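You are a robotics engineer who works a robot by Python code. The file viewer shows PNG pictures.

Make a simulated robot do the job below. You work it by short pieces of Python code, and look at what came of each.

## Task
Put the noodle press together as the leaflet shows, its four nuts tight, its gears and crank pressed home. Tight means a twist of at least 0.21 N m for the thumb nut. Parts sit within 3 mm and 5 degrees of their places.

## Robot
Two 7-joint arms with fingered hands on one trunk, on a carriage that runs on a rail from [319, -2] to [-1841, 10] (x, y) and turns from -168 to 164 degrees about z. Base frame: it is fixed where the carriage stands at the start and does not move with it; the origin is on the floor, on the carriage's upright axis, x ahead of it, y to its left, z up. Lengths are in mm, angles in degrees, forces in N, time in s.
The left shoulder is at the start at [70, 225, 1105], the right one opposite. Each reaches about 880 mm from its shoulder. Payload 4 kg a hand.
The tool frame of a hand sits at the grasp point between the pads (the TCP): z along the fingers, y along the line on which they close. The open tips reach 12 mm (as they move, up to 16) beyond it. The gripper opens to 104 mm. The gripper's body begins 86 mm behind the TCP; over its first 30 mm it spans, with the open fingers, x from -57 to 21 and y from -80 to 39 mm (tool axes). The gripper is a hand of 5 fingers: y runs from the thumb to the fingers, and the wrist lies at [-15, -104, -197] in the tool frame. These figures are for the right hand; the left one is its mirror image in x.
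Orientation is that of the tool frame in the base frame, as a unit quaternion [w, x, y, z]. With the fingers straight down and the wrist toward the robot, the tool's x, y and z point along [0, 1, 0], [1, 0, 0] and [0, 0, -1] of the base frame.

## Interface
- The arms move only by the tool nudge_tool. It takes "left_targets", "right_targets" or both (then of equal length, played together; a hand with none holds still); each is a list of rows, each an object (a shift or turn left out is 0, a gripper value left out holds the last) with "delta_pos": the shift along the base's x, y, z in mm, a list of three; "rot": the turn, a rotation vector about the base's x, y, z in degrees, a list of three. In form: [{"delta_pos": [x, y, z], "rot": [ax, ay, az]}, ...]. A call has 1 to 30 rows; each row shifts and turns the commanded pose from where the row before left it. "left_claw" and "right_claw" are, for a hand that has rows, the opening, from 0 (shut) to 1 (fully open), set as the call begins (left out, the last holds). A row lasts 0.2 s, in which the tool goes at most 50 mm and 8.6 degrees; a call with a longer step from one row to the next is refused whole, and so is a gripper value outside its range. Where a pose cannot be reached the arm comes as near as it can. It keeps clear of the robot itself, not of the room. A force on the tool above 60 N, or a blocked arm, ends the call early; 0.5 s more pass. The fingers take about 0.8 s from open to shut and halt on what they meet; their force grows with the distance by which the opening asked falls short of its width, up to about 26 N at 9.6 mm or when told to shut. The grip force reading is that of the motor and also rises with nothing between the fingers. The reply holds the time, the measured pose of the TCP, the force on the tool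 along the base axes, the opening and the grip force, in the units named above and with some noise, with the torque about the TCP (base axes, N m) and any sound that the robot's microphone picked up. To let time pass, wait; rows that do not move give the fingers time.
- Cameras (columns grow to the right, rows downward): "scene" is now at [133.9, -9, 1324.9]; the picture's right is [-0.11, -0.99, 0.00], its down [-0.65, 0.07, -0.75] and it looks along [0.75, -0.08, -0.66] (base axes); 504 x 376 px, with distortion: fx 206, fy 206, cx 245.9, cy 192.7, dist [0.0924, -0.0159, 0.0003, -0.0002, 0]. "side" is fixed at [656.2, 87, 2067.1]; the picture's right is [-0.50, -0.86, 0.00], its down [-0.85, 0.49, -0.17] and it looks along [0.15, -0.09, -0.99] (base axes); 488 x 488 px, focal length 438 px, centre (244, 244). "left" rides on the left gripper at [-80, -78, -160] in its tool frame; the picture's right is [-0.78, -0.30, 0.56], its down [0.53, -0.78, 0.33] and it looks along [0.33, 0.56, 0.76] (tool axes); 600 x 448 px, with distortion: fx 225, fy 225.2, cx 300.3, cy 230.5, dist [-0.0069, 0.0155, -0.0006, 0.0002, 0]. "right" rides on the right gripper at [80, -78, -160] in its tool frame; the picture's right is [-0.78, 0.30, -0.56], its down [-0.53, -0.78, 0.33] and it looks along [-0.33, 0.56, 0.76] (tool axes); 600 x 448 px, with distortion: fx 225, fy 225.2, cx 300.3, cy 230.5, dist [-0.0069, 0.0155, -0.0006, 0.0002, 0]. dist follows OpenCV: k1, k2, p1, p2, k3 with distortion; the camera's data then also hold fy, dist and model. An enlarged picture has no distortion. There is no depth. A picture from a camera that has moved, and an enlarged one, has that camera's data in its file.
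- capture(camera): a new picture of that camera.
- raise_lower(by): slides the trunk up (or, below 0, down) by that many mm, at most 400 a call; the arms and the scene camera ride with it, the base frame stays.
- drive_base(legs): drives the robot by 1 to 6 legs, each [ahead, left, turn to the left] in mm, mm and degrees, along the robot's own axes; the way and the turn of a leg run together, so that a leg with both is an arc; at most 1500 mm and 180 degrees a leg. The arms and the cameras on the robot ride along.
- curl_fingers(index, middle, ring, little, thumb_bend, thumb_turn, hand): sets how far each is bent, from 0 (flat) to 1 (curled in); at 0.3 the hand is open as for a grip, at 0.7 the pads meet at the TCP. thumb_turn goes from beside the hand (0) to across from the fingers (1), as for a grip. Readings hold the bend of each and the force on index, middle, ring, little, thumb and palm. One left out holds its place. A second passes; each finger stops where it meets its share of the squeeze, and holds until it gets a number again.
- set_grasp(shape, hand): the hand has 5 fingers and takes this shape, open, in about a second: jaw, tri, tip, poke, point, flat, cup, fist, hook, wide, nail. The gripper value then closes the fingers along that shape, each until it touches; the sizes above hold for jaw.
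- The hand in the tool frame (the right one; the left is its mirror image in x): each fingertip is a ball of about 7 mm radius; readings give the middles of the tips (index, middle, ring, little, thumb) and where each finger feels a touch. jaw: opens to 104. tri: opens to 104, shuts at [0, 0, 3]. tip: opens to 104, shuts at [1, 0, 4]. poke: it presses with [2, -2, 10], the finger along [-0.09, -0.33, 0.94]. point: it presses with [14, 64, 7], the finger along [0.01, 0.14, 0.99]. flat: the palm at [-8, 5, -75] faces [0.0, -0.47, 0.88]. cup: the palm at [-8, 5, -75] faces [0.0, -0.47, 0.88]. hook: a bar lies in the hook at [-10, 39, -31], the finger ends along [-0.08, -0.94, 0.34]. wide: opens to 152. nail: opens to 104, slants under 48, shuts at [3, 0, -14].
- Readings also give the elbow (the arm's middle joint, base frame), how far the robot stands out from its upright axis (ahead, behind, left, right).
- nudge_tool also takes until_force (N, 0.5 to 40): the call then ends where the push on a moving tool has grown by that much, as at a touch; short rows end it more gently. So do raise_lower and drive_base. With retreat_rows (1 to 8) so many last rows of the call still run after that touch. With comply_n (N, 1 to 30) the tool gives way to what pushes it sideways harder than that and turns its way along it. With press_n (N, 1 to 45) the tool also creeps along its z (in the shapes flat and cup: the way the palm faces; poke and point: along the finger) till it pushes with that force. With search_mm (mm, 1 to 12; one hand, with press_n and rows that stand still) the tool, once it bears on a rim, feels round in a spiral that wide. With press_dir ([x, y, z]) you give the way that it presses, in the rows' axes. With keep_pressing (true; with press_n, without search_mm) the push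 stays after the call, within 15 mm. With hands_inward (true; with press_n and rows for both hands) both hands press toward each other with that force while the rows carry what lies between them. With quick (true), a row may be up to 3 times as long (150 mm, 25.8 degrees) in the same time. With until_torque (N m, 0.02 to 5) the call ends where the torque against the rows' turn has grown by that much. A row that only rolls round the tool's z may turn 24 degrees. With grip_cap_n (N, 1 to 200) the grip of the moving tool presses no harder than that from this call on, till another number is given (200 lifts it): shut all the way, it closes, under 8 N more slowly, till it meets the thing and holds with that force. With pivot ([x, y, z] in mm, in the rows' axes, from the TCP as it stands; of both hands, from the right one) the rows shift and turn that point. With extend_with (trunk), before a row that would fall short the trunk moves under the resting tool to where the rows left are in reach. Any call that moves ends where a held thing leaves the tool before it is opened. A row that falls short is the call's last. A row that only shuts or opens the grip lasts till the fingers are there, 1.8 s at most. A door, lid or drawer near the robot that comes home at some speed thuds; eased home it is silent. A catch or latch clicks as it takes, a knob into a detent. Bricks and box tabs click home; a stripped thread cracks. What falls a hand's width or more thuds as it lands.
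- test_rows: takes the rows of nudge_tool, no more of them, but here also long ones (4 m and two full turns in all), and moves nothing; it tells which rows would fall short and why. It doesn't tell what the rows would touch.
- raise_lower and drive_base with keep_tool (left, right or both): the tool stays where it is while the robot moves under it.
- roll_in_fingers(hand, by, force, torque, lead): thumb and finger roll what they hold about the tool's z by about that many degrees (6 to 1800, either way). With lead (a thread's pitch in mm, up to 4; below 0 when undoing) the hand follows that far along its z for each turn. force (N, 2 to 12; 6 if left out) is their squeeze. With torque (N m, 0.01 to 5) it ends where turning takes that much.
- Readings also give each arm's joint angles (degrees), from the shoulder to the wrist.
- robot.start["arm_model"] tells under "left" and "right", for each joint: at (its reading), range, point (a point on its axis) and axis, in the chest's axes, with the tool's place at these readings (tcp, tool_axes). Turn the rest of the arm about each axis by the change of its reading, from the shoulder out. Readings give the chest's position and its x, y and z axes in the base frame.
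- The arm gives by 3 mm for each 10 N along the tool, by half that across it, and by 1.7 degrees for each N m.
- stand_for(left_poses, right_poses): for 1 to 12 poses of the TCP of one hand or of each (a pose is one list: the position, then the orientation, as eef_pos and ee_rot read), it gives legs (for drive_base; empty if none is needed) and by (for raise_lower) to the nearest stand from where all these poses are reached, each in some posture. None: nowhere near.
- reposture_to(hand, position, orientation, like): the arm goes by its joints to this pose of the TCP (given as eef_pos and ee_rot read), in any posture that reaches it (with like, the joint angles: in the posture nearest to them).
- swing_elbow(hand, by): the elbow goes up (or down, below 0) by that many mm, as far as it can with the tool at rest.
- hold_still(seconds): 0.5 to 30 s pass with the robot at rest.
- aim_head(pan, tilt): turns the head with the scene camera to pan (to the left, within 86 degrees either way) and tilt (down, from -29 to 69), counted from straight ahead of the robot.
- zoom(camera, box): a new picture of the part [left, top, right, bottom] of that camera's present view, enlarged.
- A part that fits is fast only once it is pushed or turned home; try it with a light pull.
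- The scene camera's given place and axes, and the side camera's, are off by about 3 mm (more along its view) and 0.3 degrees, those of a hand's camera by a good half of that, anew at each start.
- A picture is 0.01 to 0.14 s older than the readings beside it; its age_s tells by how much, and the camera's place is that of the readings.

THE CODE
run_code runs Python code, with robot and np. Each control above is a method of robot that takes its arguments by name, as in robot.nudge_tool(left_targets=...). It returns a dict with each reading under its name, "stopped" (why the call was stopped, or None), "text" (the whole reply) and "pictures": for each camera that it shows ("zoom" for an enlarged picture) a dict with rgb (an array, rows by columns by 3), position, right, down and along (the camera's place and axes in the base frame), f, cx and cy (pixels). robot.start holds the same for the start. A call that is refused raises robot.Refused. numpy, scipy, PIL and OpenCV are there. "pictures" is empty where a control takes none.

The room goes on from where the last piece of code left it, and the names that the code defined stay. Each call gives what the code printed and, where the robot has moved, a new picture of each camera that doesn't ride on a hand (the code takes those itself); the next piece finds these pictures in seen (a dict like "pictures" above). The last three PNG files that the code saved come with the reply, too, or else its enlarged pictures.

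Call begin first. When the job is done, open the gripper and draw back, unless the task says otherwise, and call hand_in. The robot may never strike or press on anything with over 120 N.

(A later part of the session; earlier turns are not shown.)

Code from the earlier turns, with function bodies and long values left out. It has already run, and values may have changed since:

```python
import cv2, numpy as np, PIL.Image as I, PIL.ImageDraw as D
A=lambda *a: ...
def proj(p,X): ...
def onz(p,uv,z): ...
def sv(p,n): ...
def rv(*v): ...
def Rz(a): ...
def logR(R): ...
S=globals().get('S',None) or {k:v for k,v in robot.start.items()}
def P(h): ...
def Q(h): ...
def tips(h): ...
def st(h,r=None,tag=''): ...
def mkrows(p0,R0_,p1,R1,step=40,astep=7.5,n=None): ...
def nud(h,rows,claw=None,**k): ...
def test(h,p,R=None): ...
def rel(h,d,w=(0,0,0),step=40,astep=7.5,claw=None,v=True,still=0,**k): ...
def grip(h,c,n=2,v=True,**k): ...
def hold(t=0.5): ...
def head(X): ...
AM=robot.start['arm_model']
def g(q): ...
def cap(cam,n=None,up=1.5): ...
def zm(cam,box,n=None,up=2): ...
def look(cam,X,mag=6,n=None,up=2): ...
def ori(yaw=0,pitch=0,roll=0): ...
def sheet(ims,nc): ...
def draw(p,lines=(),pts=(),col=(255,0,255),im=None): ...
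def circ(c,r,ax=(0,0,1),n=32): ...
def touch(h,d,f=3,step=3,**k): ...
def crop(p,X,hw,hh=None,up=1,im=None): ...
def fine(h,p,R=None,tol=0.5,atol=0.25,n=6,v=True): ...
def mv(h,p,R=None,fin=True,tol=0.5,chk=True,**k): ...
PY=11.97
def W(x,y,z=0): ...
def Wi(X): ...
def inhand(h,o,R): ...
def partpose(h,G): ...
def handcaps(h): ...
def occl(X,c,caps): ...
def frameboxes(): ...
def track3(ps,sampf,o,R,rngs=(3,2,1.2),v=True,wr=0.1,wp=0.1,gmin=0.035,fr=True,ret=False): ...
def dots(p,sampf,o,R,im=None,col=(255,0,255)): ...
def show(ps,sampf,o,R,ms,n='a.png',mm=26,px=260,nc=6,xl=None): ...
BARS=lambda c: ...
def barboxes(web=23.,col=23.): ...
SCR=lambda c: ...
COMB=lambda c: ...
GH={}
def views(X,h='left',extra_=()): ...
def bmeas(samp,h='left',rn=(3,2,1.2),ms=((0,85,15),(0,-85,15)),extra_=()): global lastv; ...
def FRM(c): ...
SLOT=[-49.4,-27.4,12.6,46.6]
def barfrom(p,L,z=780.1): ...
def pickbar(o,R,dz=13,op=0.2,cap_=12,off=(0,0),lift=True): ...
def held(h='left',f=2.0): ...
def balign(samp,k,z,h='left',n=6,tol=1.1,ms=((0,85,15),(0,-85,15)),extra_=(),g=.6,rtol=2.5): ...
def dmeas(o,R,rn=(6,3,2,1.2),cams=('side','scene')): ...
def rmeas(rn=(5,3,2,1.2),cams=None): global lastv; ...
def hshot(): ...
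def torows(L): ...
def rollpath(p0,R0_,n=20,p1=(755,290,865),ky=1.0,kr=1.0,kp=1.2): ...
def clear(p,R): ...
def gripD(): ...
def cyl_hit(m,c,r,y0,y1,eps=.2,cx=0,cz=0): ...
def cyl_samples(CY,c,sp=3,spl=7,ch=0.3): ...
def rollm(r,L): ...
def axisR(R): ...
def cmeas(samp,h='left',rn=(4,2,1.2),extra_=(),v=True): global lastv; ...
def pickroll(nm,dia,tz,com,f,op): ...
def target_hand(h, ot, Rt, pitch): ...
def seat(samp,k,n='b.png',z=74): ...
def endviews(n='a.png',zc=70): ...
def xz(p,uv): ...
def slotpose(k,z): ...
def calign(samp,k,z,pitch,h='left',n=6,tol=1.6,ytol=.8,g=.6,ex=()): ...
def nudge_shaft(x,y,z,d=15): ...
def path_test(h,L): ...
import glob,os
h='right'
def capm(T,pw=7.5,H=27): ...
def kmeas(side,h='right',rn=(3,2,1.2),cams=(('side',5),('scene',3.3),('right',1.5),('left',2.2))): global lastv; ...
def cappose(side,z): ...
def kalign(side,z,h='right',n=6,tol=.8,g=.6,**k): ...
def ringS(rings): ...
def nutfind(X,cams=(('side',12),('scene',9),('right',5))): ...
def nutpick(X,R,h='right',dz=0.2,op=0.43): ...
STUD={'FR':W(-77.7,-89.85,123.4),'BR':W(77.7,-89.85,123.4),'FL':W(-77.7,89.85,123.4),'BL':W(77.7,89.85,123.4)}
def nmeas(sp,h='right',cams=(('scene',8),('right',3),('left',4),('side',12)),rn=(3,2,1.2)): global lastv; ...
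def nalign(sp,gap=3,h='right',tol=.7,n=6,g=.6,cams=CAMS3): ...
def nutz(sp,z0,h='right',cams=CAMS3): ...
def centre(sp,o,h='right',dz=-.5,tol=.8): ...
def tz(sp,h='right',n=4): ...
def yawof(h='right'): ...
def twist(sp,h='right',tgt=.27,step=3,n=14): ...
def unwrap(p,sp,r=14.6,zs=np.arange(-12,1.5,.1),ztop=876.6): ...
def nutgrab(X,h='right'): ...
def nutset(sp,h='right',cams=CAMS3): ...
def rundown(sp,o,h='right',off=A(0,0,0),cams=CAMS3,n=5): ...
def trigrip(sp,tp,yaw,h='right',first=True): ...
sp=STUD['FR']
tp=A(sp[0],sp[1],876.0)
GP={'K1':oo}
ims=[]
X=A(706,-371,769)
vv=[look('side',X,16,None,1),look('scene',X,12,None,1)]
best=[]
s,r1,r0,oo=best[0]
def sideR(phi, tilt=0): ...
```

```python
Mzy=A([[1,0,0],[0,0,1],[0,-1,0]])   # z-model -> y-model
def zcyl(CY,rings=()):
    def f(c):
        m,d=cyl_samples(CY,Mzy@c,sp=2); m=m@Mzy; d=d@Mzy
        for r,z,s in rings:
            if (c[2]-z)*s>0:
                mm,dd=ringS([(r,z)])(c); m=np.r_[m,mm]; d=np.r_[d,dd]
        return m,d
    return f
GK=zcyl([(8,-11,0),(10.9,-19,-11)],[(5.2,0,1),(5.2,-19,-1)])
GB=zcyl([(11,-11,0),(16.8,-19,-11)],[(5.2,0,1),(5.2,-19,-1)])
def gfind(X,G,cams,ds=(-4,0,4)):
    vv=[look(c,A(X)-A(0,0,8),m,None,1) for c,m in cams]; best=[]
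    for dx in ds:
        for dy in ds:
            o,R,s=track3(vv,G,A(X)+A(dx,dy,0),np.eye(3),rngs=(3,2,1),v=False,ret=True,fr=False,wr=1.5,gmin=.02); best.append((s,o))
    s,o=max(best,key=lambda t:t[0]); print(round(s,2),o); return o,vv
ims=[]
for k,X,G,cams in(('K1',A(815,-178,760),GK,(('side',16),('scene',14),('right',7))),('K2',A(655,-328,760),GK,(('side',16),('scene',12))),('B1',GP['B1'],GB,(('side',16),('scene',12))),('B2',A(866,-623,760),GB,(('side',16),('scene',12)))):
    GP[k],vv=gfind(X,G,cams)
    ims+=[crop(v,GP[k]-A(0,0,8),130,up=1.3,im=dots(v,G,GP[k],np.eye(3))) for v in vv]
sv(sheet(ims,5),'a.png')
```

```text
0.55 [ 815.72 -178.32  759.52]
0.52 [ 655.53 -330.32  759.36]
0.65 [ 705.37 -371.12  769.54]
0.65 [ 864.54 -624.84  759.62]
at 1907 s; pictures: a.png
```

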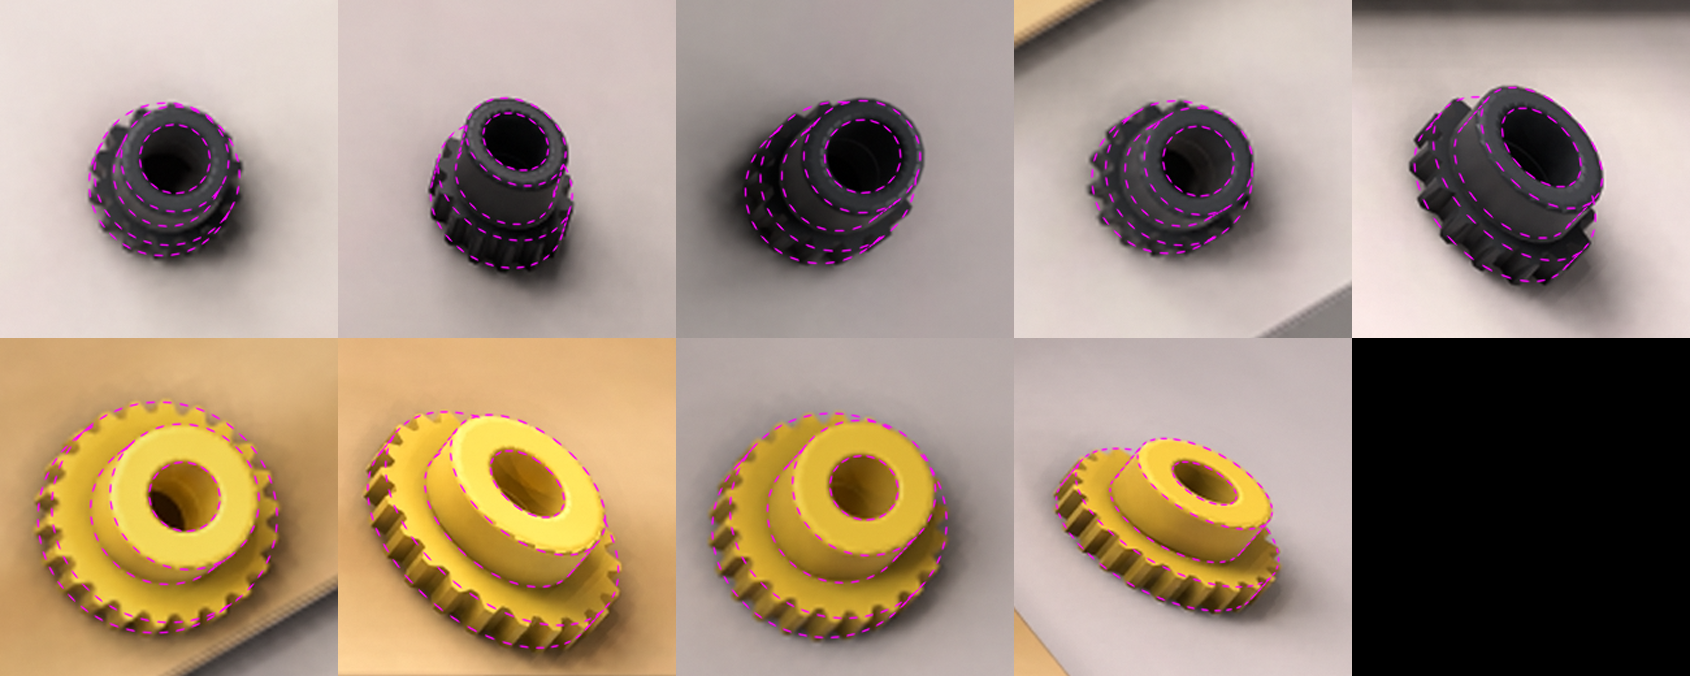

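```python
def gearpick(X,G,R,h='right',dz=-0.8,op=0.29,yo=1.3):
    X=A(X); pp=X+A(0,0,dz)-R[:,1]*yo
    mv(h,pp+A(0,0,60),R,fin=False,claw=op)
    mv(h,pp+A(0,0,16),R,fin=False,step=20)
    fine(h,pp+A(0,0,16),R,tol=.8,n=3); hold(.5)
    v=look(h,X,3,None,1); o,_=track3([v],G,X,np.eye(3),rngs=(2.5,1.2),fr=False,wr=1.5,wp=.3,gmin=.02); o=onz(v,proj(v,o),X[2]); print('hand cam says',o-X)
    if np.linalg.norm(o-X)<3: pp[:2]+= (o-X)[:2]*.5
    r=touch(h,pp-P(h),f=2.5,step=3); hold(.5)
    centre(pp,pp,h,dz=0,tol=.9)
    print('err',P(h)-pp,tips(h)[[0,1,4]])
    return pp
def geargrab(X,G,w,h='right'):
    grip(h,(w-7)/104,n=7,grip_cap_n=4)
    print(A(S[h+'_fingertips'])[[0,1,4]],S[h+'_touch'])
    grip(h,max(0,(w-13)/104),n=4,grip_cap_n=13); print(A(S[h+'_fingertips'])[[0,1,4]],S[h+'_touch'])
    held(h,1.5)
    GH[h]=inhand(h,X,np.eye(3))
    r=rel(h,(0,0,24),step=8); hold(.5); held(h,1.5)
    o,R=partpose(h,GH[h])
    vv=[look('scene',o,9,None,1.3),look(h,o,3.5,None,1.2)]
    o,R=track3(vv,G,o,R,fr=False,wr=.1,gmin=.02); GH[h]=inhand(h,o,R); print(o,logR(R),GH[h][0])
    sv(sheet([dots(v,G,o,R) for v in vv],2),'a.png')
X=GP['K1']; head(X)
pp=gearpick(X,GK,ori(90,1))
if np.linalg.norm(P(h)-pp)<2.2: geargrab(X,GK,14)
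```

```text
go err 0.8/0.3 r p [ 816.  -178.9  818.7] rot [ 0.9  -0.9  89.77] F [-0.7 -0.3 -0.2] T [0.01, 0.0, 0.02] gap 32.7 ff [0.0, 0.1, 0.0, 0.1, 0.0, 0.0]  
go err 1.9/0.6 r p [ 816.7 -178.   774.8] rot [ 0.72 -0.18 90.23] F [-0.3 -0.3  0.2] T [0.02, 0.04, 0.0] gap 31.6 ff [0.0, 0.1, 0.0, 0.1, 0.1, 0.0]  
fine 2 err [-1.32 -1.18 -0.39]/0.39 r p [ 814.4 -180.8  774.3] rot [ 0.99 -0.81 89.65] F [-0.6  0.   0.2] T [-0.01, 0.02, -0.01] gap 31.6 ff [0.1, 0.0, 0.0, 0.0, 0.0, 0.0]  
trk n [86] mad 0.18 score 0.71
hand cam says [-0.31  0.53  0.  ]
touch r p [ 814.9 -178.7  759.3] rot [ 0.99 -0.81 90.23] F [-0.5 -0.1 -1. ] T [-0.02, 0.03, 0.01] gap 31.6 ff [0.1, 0.0, 0.0, 0.1, 0.0, 0.0]  
centre err [ 0.34 -0.05 -0.29]
err [ 0.34 -0.05 -0.29] [[ 806.6  -156.95  754.27]
 [ 823.4  -157.87  753.71]
 [ 816.29 -202.64  755.13]]
grip r p [ 815.9 -179.5  758.5] rot [ 0.99 -0.81 90.23] F ('mean', [0.06, -0.12, 0.13]) T [-0.01, 0.04, 0.01] gap 11.7 ff [1.6, 1.1, 0.0, 0.0, 3.0, 0.0]  
[[  9.4  13.1   3.7]
 [ -8.9  12.7   3. ]
 [ -0.4 -13.5   3.1]] [[6.2, 8.1, 4.3], [-5.2, 8.8, 6.6], None, None, [0.0, -6.2, 3.2]]
grip r p [ 816.1 -179.3  758.8] rot [ 0.99 -0.81 90.23] F ('mean', [0.48, 0.12, 0.82]) T [0.02, -0.01, -0.01] gap 11.3 ff [6.7, 6.1, 0.1, 0.0, 11.4, 0.0]  
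[[  7.8  12.1   4.2]
 [ -9.2  13.1   4.4]
 [ -0.1 -11.3   1.9]] [[6.5, 8.2, 4.4], [-4.7, 9.0, 7.8], None, None, [-0.1, -6.2, 4.2]]
rel r p [ 817.9 -179.1  782.2] rot [ 0.99 -0.81 90.23] F [-0.5  0.2 -0.1] T [-0.01, -0.02, 0.01] gap 11.3 ff [6.9, 6.2, 0.0, 0.0, 11.4, 0.1]  
trk n [32, 25] mad 0.29 score 0.67
[ 816.84 -175.67  784.72] [-5.73  1.27 -0.35] [ 1.25  3.69 -2.64]
at 1921 s; pictures: scene, side, a.png
```

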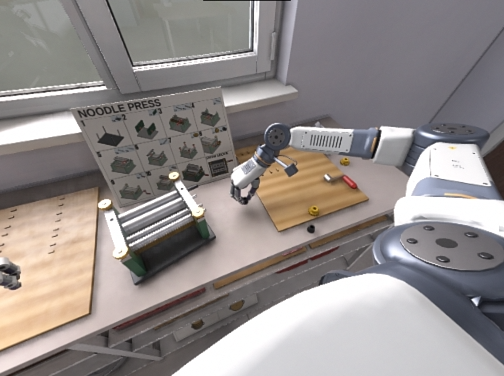

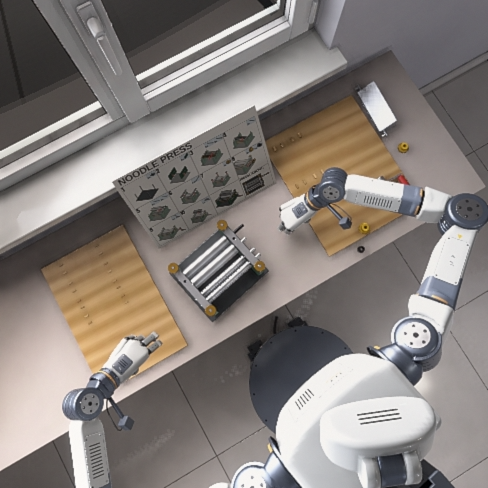

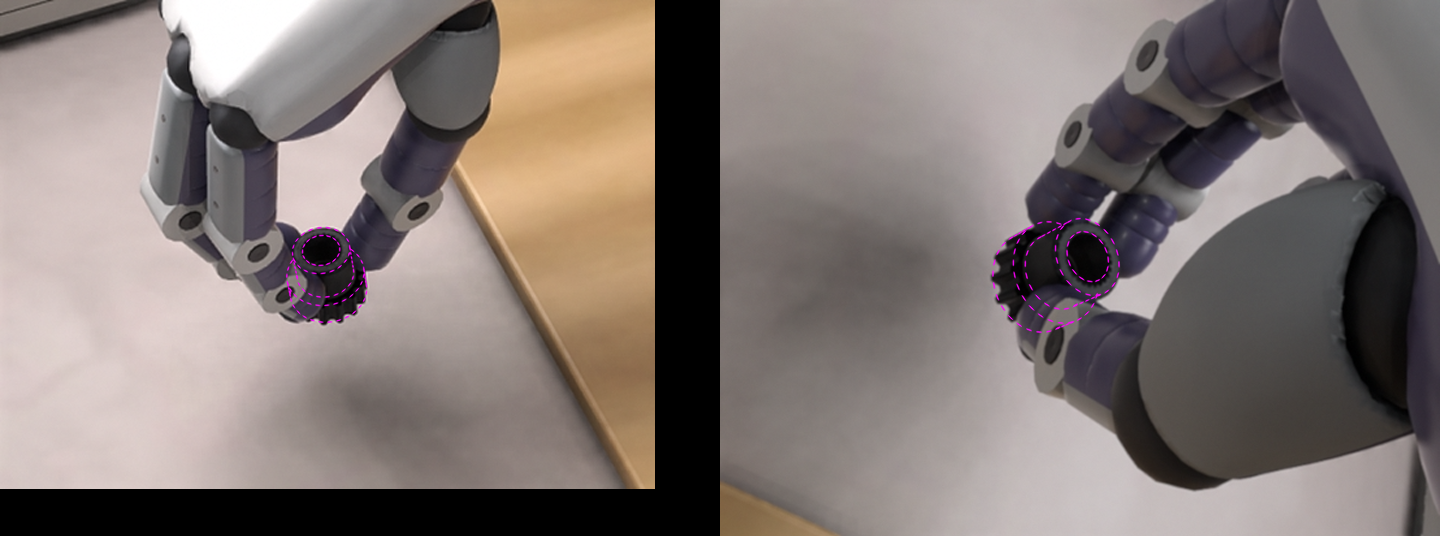

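```python
PHI=80
Rs=sideR(PHI)
k=1
p1=W(SLOT[k],-210,130)
path_test(h,[(P(h)+A(0,0,100),Q(h)),(p1,Rs),(W(SLOT[k],-165,73.5),Rs),(W(SLOT[k],-120,73.5),Rs)])
mv(h,P(h)+A(0,0,100),Q(h),fin=False); held(h)
mv(h,p1,Rs,fin=False,astep=6); held(h)
print(S['right_joint angles'],S['right_elbow'])
mv(h,W(SLOT[k],-165,73.5),Rs,fin=False,step=15); held(h)
head(W(SLOT[k],-125,73.5)); hold(.6)
SHEND=[-120.5,-120.5,-120.5,-142]
def shaftl(k): return [circ(W(SLOT[k],SHEND[k],73.5),4.2,Rz(PY)@A(0,1,0)),circ(W(SLOT[k],-100,73.5),4.9,Rz(PY)@A(0,1,0))]
GCAMS=(('scene',8),('right',3),('side',12))
def gmeas(G,k,h='right',cams=None,rn=(3,2,1.2),wr=.1):
    global lastv
    cams=cams or GCAMS
    o,R=partpose(h,GH[h]); lastv=[look(c,o+R@A(0,0,-22),m,None,1) for c,m in cams]
    o,R=track3(lastv,G,o,R,rngs=rn,fr=True,wr=wr,gmin=.02); GH[h]=inhand(h,o,R)
    f=Wi(o+R@A(0,0,-19)); ax=Rz(-PY)@(-R[:,2])
    print(' t',S['t'],'axis dx,dz deg',ax[[0,2]]*57.3,'front',f-A(SLOT[k],0,73.5),'inhand',GH[h][0])
    show(lastv,G,o,R,((0,0,-20),),px=450,nc=4,mm=30,xl=shaftl(k))
    return o,R
o,R=gmeas(GK,k,rn=(4,3,2,1.2))
sv(sheet([v['rgb'] for v in lastv],3),'b.png')
```

```text
every row is in reach
go err 3.6/0.3 r p [ 815.2 -181.4  882.1] rot [ 0.9  -0.54 90.11] F [ 0.8 -0.3 -0.8] T [0.0, 0.04, 0.01] gap 11.3 ff [6.9, 6.2, 0.1, 0.1, 11.3, 0.0]  
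go err 2.5/0.3 r p [ 831.  -129.   884.8] rot [ 65.37  68.02 -53.  ] F [ 0.3 -0.7 -0.6] T [0.0, 0.02, -0.02] gap 10.2 ff [6.6, 6.0, 0.1, 0.1, 10.7, 0.0]  
[68.0, 73.7, -83.2, 100.8, 135.5, -55.5, 87.6] [584.3, -504.5, 1059.2]
go err 1.7/0.4 r p [819.3 -86.9 830.2] rot [ 65.28  68.12 -52.72] F [ 0.3 -1.   0.1] T [0.0, -0.04, 0.0] gap 10.2 ff [6.7, 6.1, 0.0, 0.0, 10.7, 0.1]  
trk n [53, 20, 51] mad 0.16 score 0.74
 t 1931.8 axis dx,dz deg [0.34 0.84] front [  -0.17 -145.78   -0.82] inhand [0.36 2.91 0.01]
at 1932 s; pictures: scene, side, a.png, b.png
```

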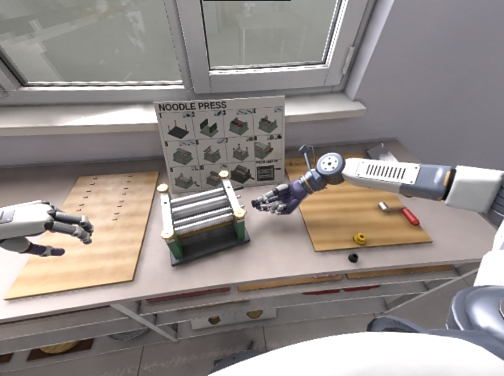

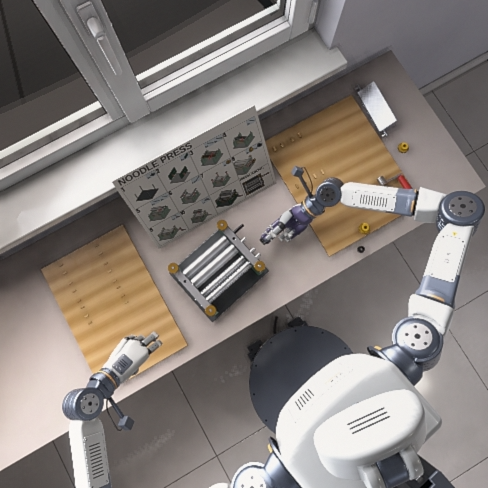

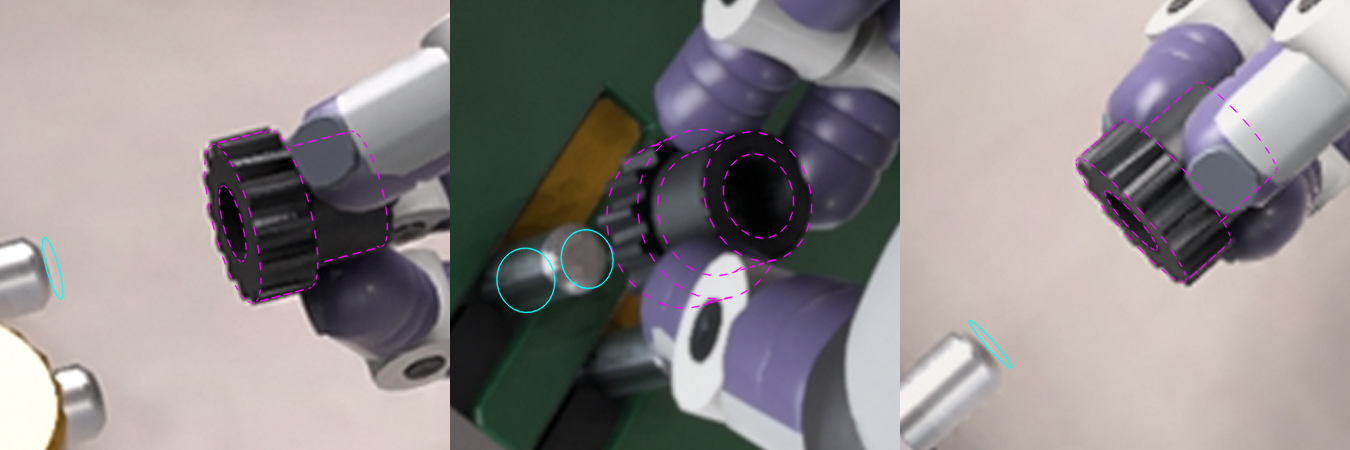

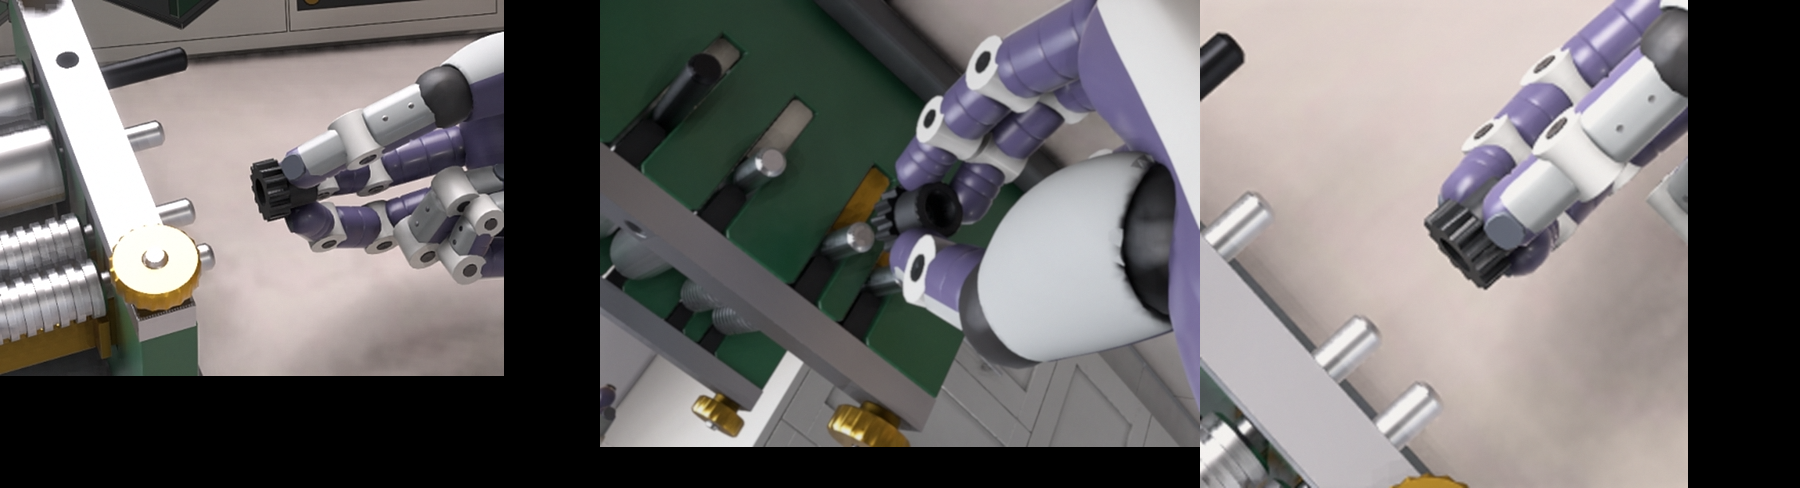

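```python
RG=Rz(PY)@rv(90,0,0)   # model z -> -y local
print(RG[:,2])
def shaftS(L): return zcyl([(4.9,-L,-.9)],[(4.1,0,1)])
def shaftfit(k,vv=None,cams=None):
    X=W(SLOT[k],SHEND[k],73.5); vv=vv or [look(c,X,m,None,1) for c,m in (cams or GCAMS)]
    o,R=track3(vv,shaftS(-SHEND[k]-101),X,RG,rngs=(2.5,1.5,1),wr=3,fr=True,gmin=.03); print(k,Wi(o)-A(SLOT[k],0,73.5))
    return Wi(o),vv,o,R
SH={}
ims=[]
for kk in range(4):
    SH[kk],vv,oo,RR=shaftfit(kk)
    show(vv,shaftS(-SHEND[kk]-101),oo,RR,((0,0,-5),),'t.png',px=250,mm=14); ims.append(np.asarray(Image.open('t.png').convert('RGB')))
sv(sheet(ims,2),'a.png'); os.remove('t.png')
```

```text
[ 0.21 -0.98  0.  ]
trk n [17, 5, 17] mad 0.35 score 0.28
0 [  -0.64 -119.4     0.74]
Traceback (most recent call last):
  File "code168", line 12, in <module>
    show(vv,shaftS(-SHEND[kk]-101),oo,RR,((0,0,-5),),'t.png',px=250,mm=14); ims.append(np.asarray(Image.open('t.png').convert('RGB')))
                                                                                                  ^^^^^
NameError: name 'Image' is not defined
at 1932 s; pictures: t.png
```

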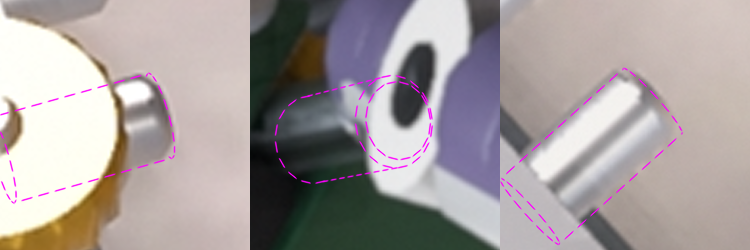

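```python
def shaftS(L): return zcyl([(4.85,-L,-1.5)],[(3.6,0,1)])
ims=[]
for kk in range(4):
    SH[kk],vv,oo,RR=shaftfit(kk)
    show(vv,shaftS(-SHEND[kk]-101),oo,RR,((0,0,-5),),'t.png',px=250,mm=14); ims.append(cv2.imread('t.png')[...,::-1])
sv(sheet(ims,2),'a.png'); os.remove('t.png')
```

```text
trk n [17, 4, 15] mad 0.28 score 0.33
0 [  -0.15 -120.19    0.06]
trk n [22, 54, 14] mad 0.30 score 0.40
1 [   0.39 -119.27   -0.35]
trk n [21, 52, 19] mad 0.35 score 0.42
2 [  -0.13 -119.88   -0.42]
trk n [42, 72, 46] mad 0.19 score 0.68
3 [  -0.02 -141.84   -0.04]
at 1932 s; pictures: a.png
```

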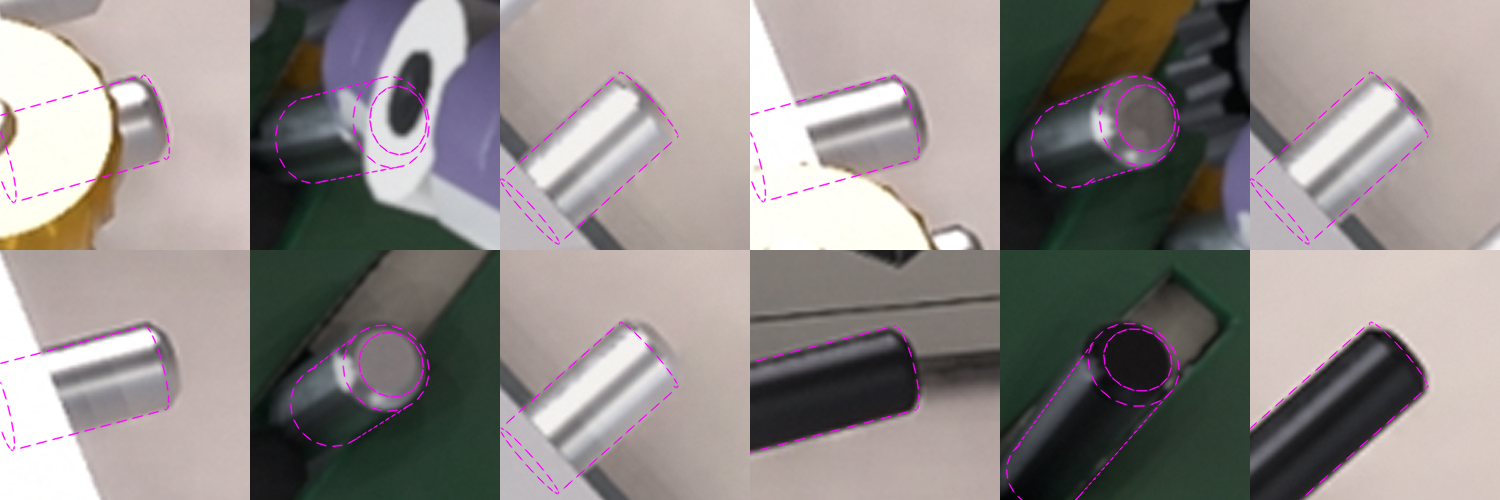

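```python
SHEND=[SH[i][1] for i in range(4)]
YL=Rz(PY)@A(0,1,0)
def galign(G,k,gap=3,h='right',tol=.7,atol=2.,n=6,g=.6,L=19,**kw):
    tgt=W(SH[k][0],SH[k][1]-gap,SH[k][2])
    for i in range(n+1):
        o,R=gmeas(G,k,h,**kw); held(h,1.5); f=o+R@A(0,0,-L); e=tgt-f; el=Rz(-PY)@e
        w=np.degrees(np.cross(-R[:,2],YL))
        if np.hypot(el[0],el[2])<tol and abs(el[1])<2 and np.linalg.norm(w)<atol: return True
        if i==n: break
        if np.linalg.norm(w)<atol*.6: w=w*0
        gg=1 if np.linalg.norm(e)>5 else g
        dR=rv(w*.8); d=e*gg+(f-P(h))-dR@(f-P(h))
        nud(h,mkrows(A(0,0,0),np.eye(3),d,dR,n=max(3,int(np.linalg.norm(d)/6)+1))); hold(1)
    return False
ok=galign(GK,k); print(ok)
if ok:
    r=touch(h,YL*24,f=4,step=1.5); r=hold(.6); st(h,r); print(Wi(P(h)))
    o,R=gmeas(GK,k)
```

```text
trk n [59, 17, 55] mad 0.21 score 0.67
 t 1931.8 axis dx,dz deg [0.92 0.26] front [  -0.33 -145.63   -0.34] inhand [0.12 2.18 0.17]
trk n [51, 21, 47] mad 0.28 score 0.47
 t 1934.0 axis dx,dz deg [ 6.39 -6.95] front [   2.18 -121.94   -1.49] inhand [-0.19  0.05 -0.65]
trk n [61, 22, 61] mad 0.26 score 0.68
 t 1936.1 axis dx,dz deg [-2.44  7.72] front [   1.28 -123.78    0.52] inhand [ 1.07  2.17 -1.09]
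trk n [56, 24, 54] mad 0.26 score 0.60
 t 1938.2 axis dx,dz deg [-1.17  1.93] front [  -0.2  -122.93    0.86] inhand [ 1.44  0.64 -0.26]
trk n [46, 23, 47] mad 0.26 score 0.49
 t 1939.9 axis dx,dz deg [ 0.24 -6.77] front [   0.1  -121.81   -1.68] inhand [ 0.63 -0.26  0.17]
trk n [46, 23, 51] mad 0.38 score 0.37
 t 1941.8 axis dx,dz deg [ 3.86 -5.28] front [   2.61 -121.32   -3.96] inhand [0.41 0.61 0.33]
trk n [50, 19, 51] mad 0.34 score 0.40
 t 1944.0 axis dx,dz deg [-0.99 -2.55] front [  -0.57 -121.38   -0.47] inhand [0.47 0.86 0.21]
False
at 1944 s; pictures: scene, side, a.png
```

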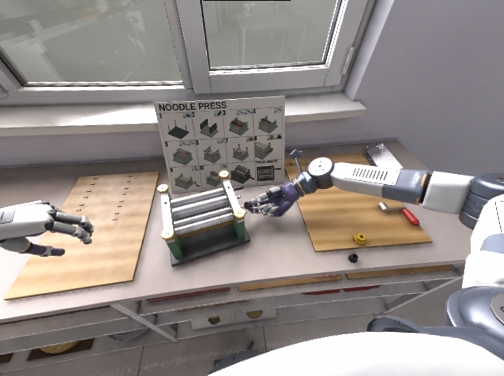

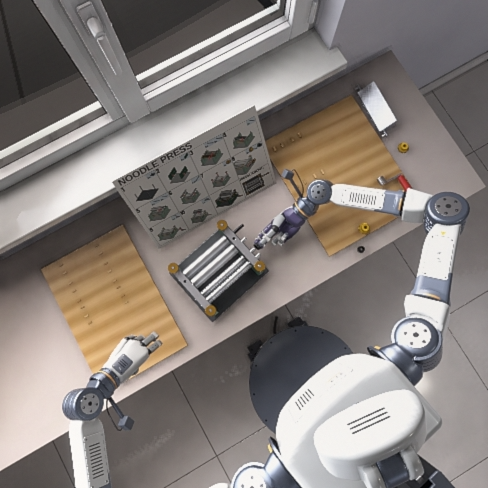

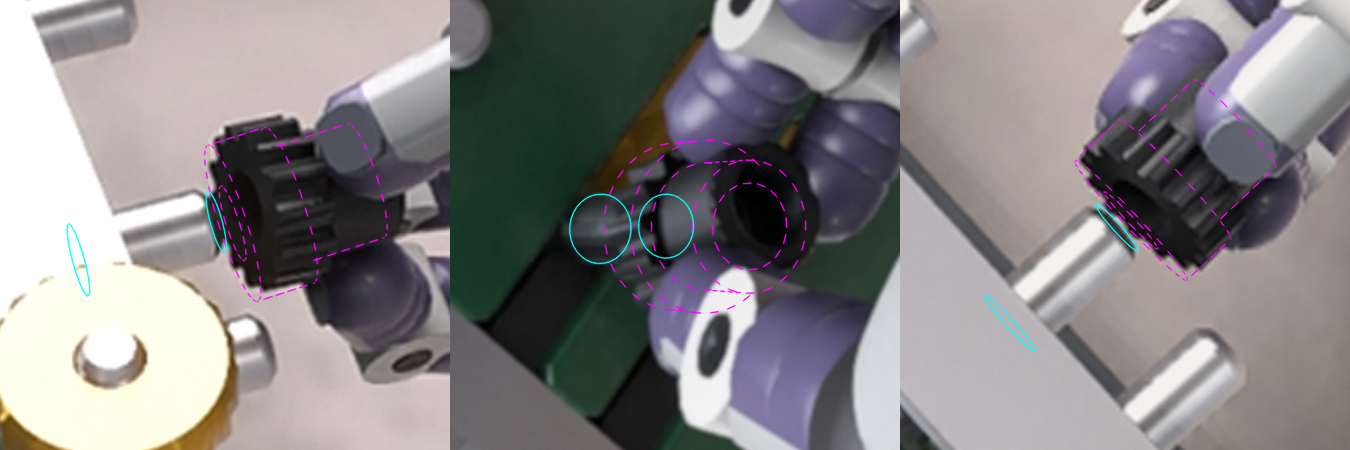

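```python
print(logR(Rz(-PY)@Q(h)@Rs.T@Rz(PY)))
rel(h,-YL*12,step=6)
mv(h,W(SLOT[k],-152,73.5),Rs,step=8,astep=2,tol=.8); hold(.8); held(h)
GH[h]=(A(0.3,2.6,0),GH[h][1]); 
GH[h]=inhand(h,P(h)+Q(h)@A(.3,2.6,0),RG)
def gmeas(G,k,h='right',cams=None,rn=(2.5,1.5,1),wr=.3,L=19,ms=True):
    global lastv
    cams=cams or GCAMS
    o0,R0_=partpose(h,GH[h]); lastv=[look(c,o0+R0_@A(0,0,-L-3),m,None,1) for c,m in cams]
    C=[]
    for d in ([(0,0,0),(1.5,0,0),(-1.5,0,0),(0,1.5,0),(0,-1.5,0),(0,0,1.5),(0,0,-1.5)] if ms else [(0,0,0)]):
        C.append(track3(lastv,G,o0+R0_@A(d),R0_,rngs=rn,fr=True,wr=wr,gmin=.02,v=False,ret=True))
    o,R,s=max(C,key=lambda t:t[2]); GH[h]=inhand(h,o,R)
    f=Wi(o+R@A(0,0,-L)); ax=Rz(-PY)@(-R[:,2])
    print(' t',S['t'],'score %.2f'%s,'axis dx,dz deg',ax[[0,2]]*57.3,'front',f-SH[k],'inhand',GH[h][0],GH[h][1][:2,2]*57.3)
    show(lastv,G,o,R,((0,0,-L-1),),px=450,nc=4,mm=30,xl=shaftl(k))
    return o,R
o,R=gmeas(GK,k,wr=.1)
```

```text
[ 7.78 -0.28  5.48]
rel r p [819.3 -77.1 829.2] rot [ 67.39  75.97 -45.56] F [ 0.1  0.3 -0.4] T [0.0, 0.02, -0.02] gap 10.7 ff [7.5, 5.8, 0.1, 0.0, 11.1, 0.1]  
fine 5 err [-0.35 -0.34 -0.7 ]/0.20 r p [817.4 -74.7 828.2] rot [ 65.47  67.93 -53.  ] F [ 0.5 -0.6  0.2] T [-0.01, -0.05, -0.03] gap 10.9 ff [7.8, 7.1, 0.0, 0.1, 11.6, 0.0]  
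 t 1950.4 score 0.75 axis dx,dz deg [-0.81  2.9 ] front [  0.28 -14.    -0.19] inhand [1.2  1.02 0.02] [0.28 3.14]
at 1950 s; pictures: scene, side, a.png
```

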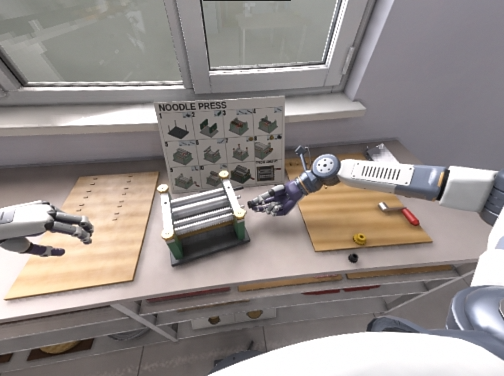

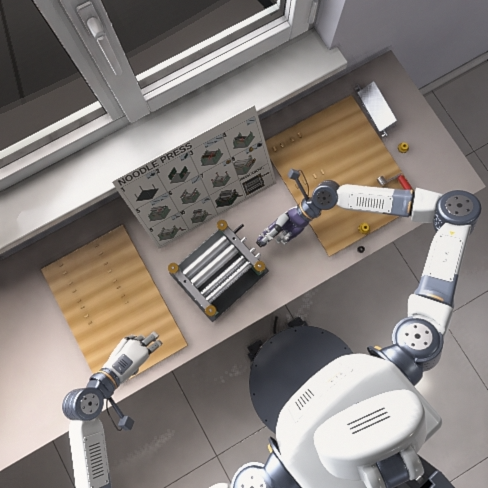

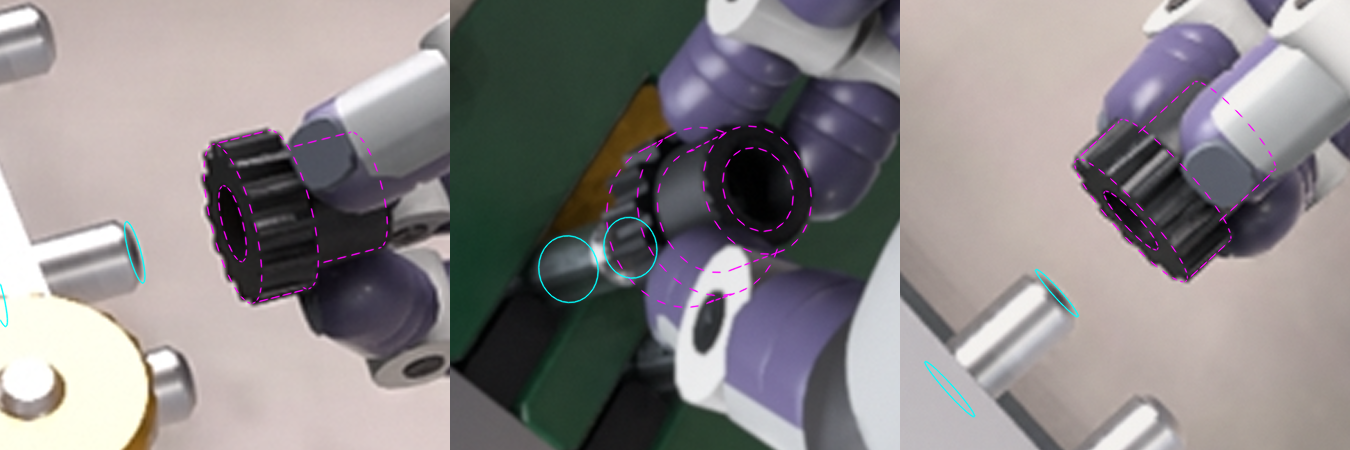

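```python
def gtilt(k,h='right',g=.8,L=19):
    o,R=partpose(h,GH[h]); f=o+R@A(0,0,-L); w=np.degrees(np.cross(-R[:,2],YL)); dR=rv(w*g)
    nud(h,mkrows(A(0,0,0),np.eye(3),(f-P(h))-dR@(f-P(h)),dR,n=3)); hold(.8)
def galign(G,k,gap=3,h='right',tol=.8,n=6,g=.6,L=19,**kw):
    tgt=W(SH[k][0],SH[k][1]-gap,SH[k][2])
    for i in range(n+1):
        o,R=gmeas(G,k,h,L=L,**kw); held(h,1.5); f=o+R@A(0,0,-L); e=tgt-f; el=Rz(-PY)@e
        if np.hypot(el[0],el[2])<tol and abs(el[1])<2: return True
        if i==n: break
        gg=1 if np.linalg.norm(e)>5 else g
        nud(h,mkrows(A(0,0,0),np.eye(3),e*gg,np.eye(3),n=max(3,int(np.linalg.norm(e)/4)+1))); hold(1)
    return False
gtilt(k)
ok=galign(GK,k); print(ok)
if ok:
    r=touch(h,YL*24,f=4,step=1.5); r=hold(.6); st(h,r); print(Wi(P(h)))
    o,R=gmeas(GK,k)
```

```text
t 1952.1 score 0.68 axis dx,dz deg [-0.59  0.77] front [  0.64 -13.29   1.37] inhand [ 0.12  1.08 -0.3 ] [0.74 3.06]
 t 1954.1 score 0.62 axis dx,dz deg [1.2  0.46] front [-0.87 -2.51  0.66] inhand [ 1.15  0.36 -0.5 ] [-0.96  2.44]
 t 1955.8 score 0.64 axis dx,dz deg [0.64 0.74] front [ 1.38 -3.22 -2.18] inhand [ 0.92  2.4  -0.95] [-0.46  2.82]
 t 1957.7 score 0.63 axis dx,dz deg [ 1.55 -0.25] front [-0.06 -2.92 -0.17] inhand [1.   1.63 0.09] [-1.19  1.7 ]
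True
touch r p [810.1 -41.9 831. ] rot [ 64.58  66.09 -54.23] F [-0.2  0.8  1.4] T [0.03, 0.02, 0.02] gap 10.5 ff [7.7, 5.4, 0.0, 0.0, 11.6, 0.1] STOP stopped in row 17 (right hand): the force on the tool changed by as much as was asked; the commanded pose now lies on the row's line, as far along as the tool got 
 r p [810.  -41.9 831. ] rot [ 64.58  66.09 -54.23] F ('mean', [0.27, -0.73, 0.79]) T [0.0, 0.0, -0.01] gap 10.5 ff [7.8, 5.3, 0.0, 0.0, 11.7, 0.1]  
[ -28.25 -118.64   75.6 ]
 t 1962.4 score 0.51 axis dx,dz deg [ 0.18 -6.51] front [-0.49 15.78  0.28] inhand [ 0.71  0.27 -3.72] [ 1.31 -4.24]
at 1962 s; pictures: scene, side, a.png
```

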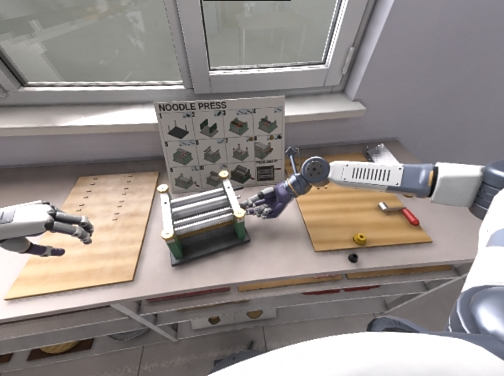

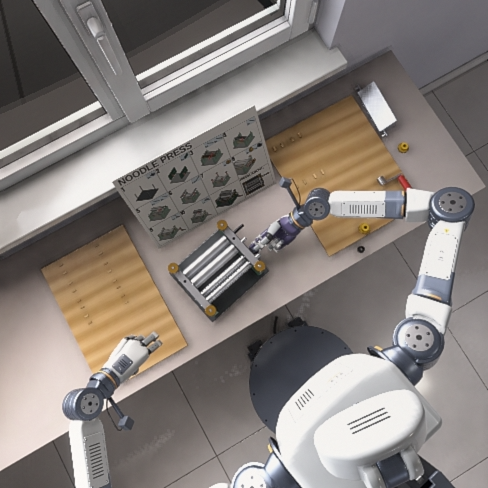

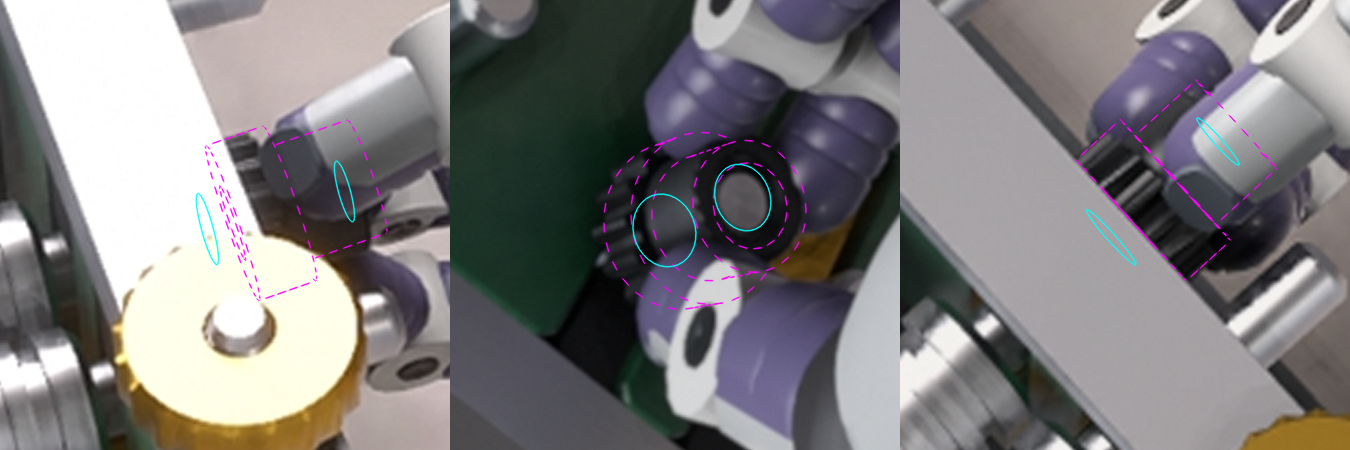

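```python
ref=look('side',W(0,0,60),4,None,1)
p0=Wi(P(h))
r=nud(h,[{}]*10,press_n=10); st(h,r); print(Wi(P(h))-p0, r.get('right_mean force'))
r=hold(.5); st(h,r); print(Wi(P(h))-p0)
o,R=gmeas(GK,k)
now=look('side',W(0,0,60),4,None,1)
def shift(a,b,X,hw=40):
    A_=cv2.cvtColor(crop(a,X,hw),cv2.COLOR_RGB2GRAY).astype('float32'); B_=cv2.cvtColor(crop(b,X,hw),cv2.COLOR_RGB2GRAY).astype('float32')
    (dx,dy),_=cv2.phaseCorrelate(A_,B_,cv2.createHanningWindow(A_.shape[::-1],cv2.CV_32F)); uv=proj(a,A(X))
    return Rz(-PY)@(onz(a,uv+A(dx,dy),X[2])-X)
print([shift(ref,now,STUD[s]) for s in('FL','BL','BR')])
```

```text
r p [810.  -40.2 830.4] rot [ 64.59  65.9  -54.42] F ('mean', [0.73, -8.62, 1.79]) T [-0.05, -0.03, 0.02] gap 10.9 ff [7.4, 10.6, 0.0, 0.1, 13.7, 0.0]  
[ 0.35  1.66 -0.6 ] [0.73, -8.62, 1.79]
 r p [810.  -40.2 830.4] rot [ 64.59  65.9  -54.42] F ('mean', [1.03, -9.95, 2.54]) T [-0.05, 0.01, 0.01] gap 10.9 ff [7.3, 10.9, 0.0, 0.0, 13.9, 0.0]  
[ 0.35  1.66 -0.6 ]
 t 1965.2 score 0.52 axis dx,dz deg [ 0.6  -6.55] front [-0.1  15.73  0.03] inhand [ 0.7  -0.02 -5.44] [ 1.05 -4.17]
[array([0.02, 0.05, 0.  ]), array([-0.02,  0.02,  0.  ]), array([-0.04,  0.05,  0.  ])]
at 1965 s; pictures: scene, side, a.png
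```

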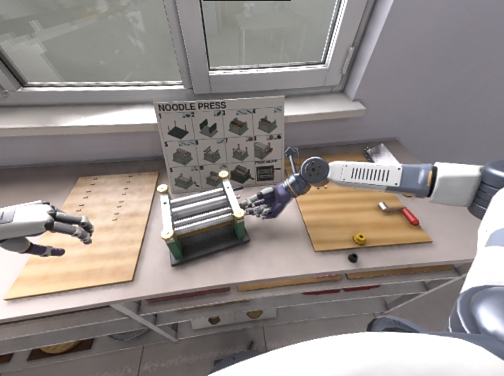

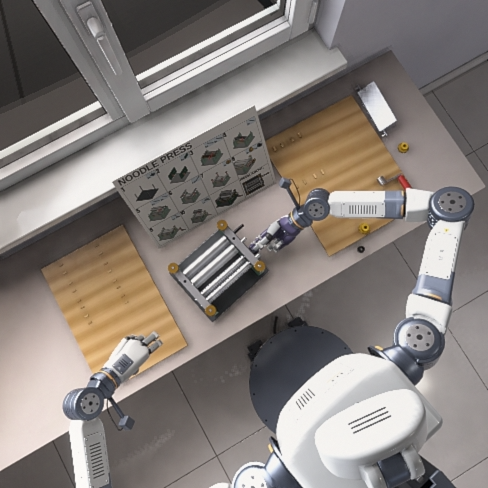

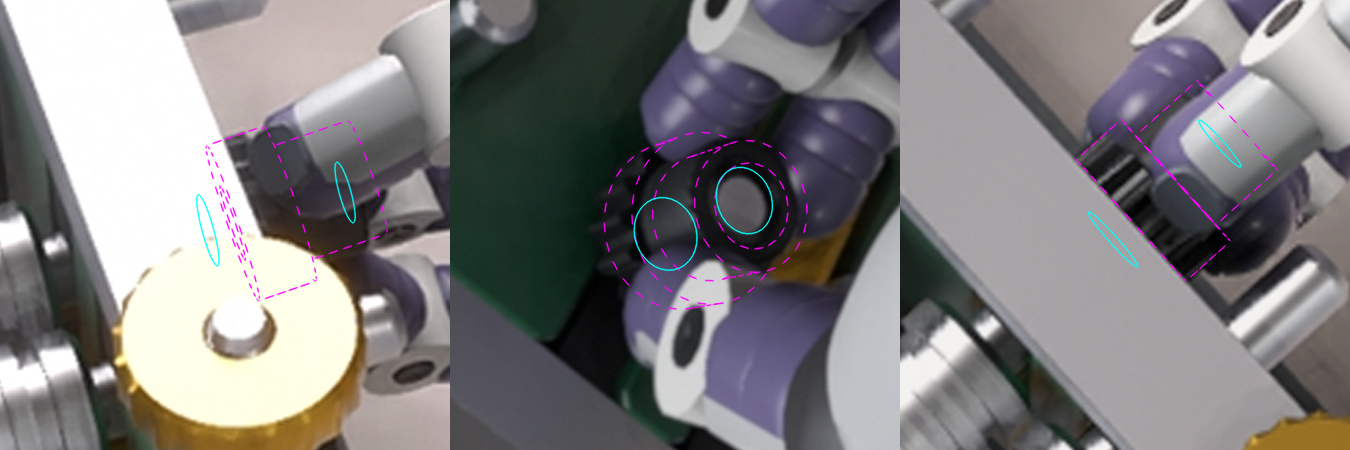

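```python
rel(h,-YL*3,step=1); r=hold(.6); st(h,r); print(Wi(P(h)))
for i in range(4):
    rel(h,-YL*1.5,step=.75,v=False); r=hold(.6); Fm=Rz(-PY)@A(r['right_mean force']); print(Wi(P(h)),Fm)
    if Fm[1]>3: break
ims=[look('side',W(SLOT[k],-112,73.5),16,None,1.3)['rgb'],look('right',W(SLOT[k],-112,73.5),5,None,1.3)['rgb']]
sv(sheet(ims,2),'a.png')
```

```text
rel r p [810.2 -40.4 830.6] rot [ 64.49  66.   -54.42] F [ 1.2 -5.7  1.6] T [-0.04, -0.02, 0.02] gap 11.1 ff [7.7, 9.4, 0.0, 0.1, 12.8, 0.0]  
 r p [810.2 -40.4 830.6] rot [ 64.49  66.   -54.42] F ('mean', [0.22, -6.44, 1.84]) T [-0.01, -0.02, 0.03] gap 11.0 ff [7.6, 9.6, 0.0, 0.0, 13.1, 0.0]  
[ -27.74 -117.21   75.2 ]
[ -27.9  -117.49   75.3 ] [-0.58 -4.49  1.29]
[ -28.99 -118.28   73.9 ] [-0.55 -2.53  0.83]
[ -29.39 -118.71   73.7 ] [-0.05  0.09  2.61]
[ -28.88 -120.14   74.4 ] [0.22 1.85 2.76]
at 1972 s; pictures: scene, side, a.png
```

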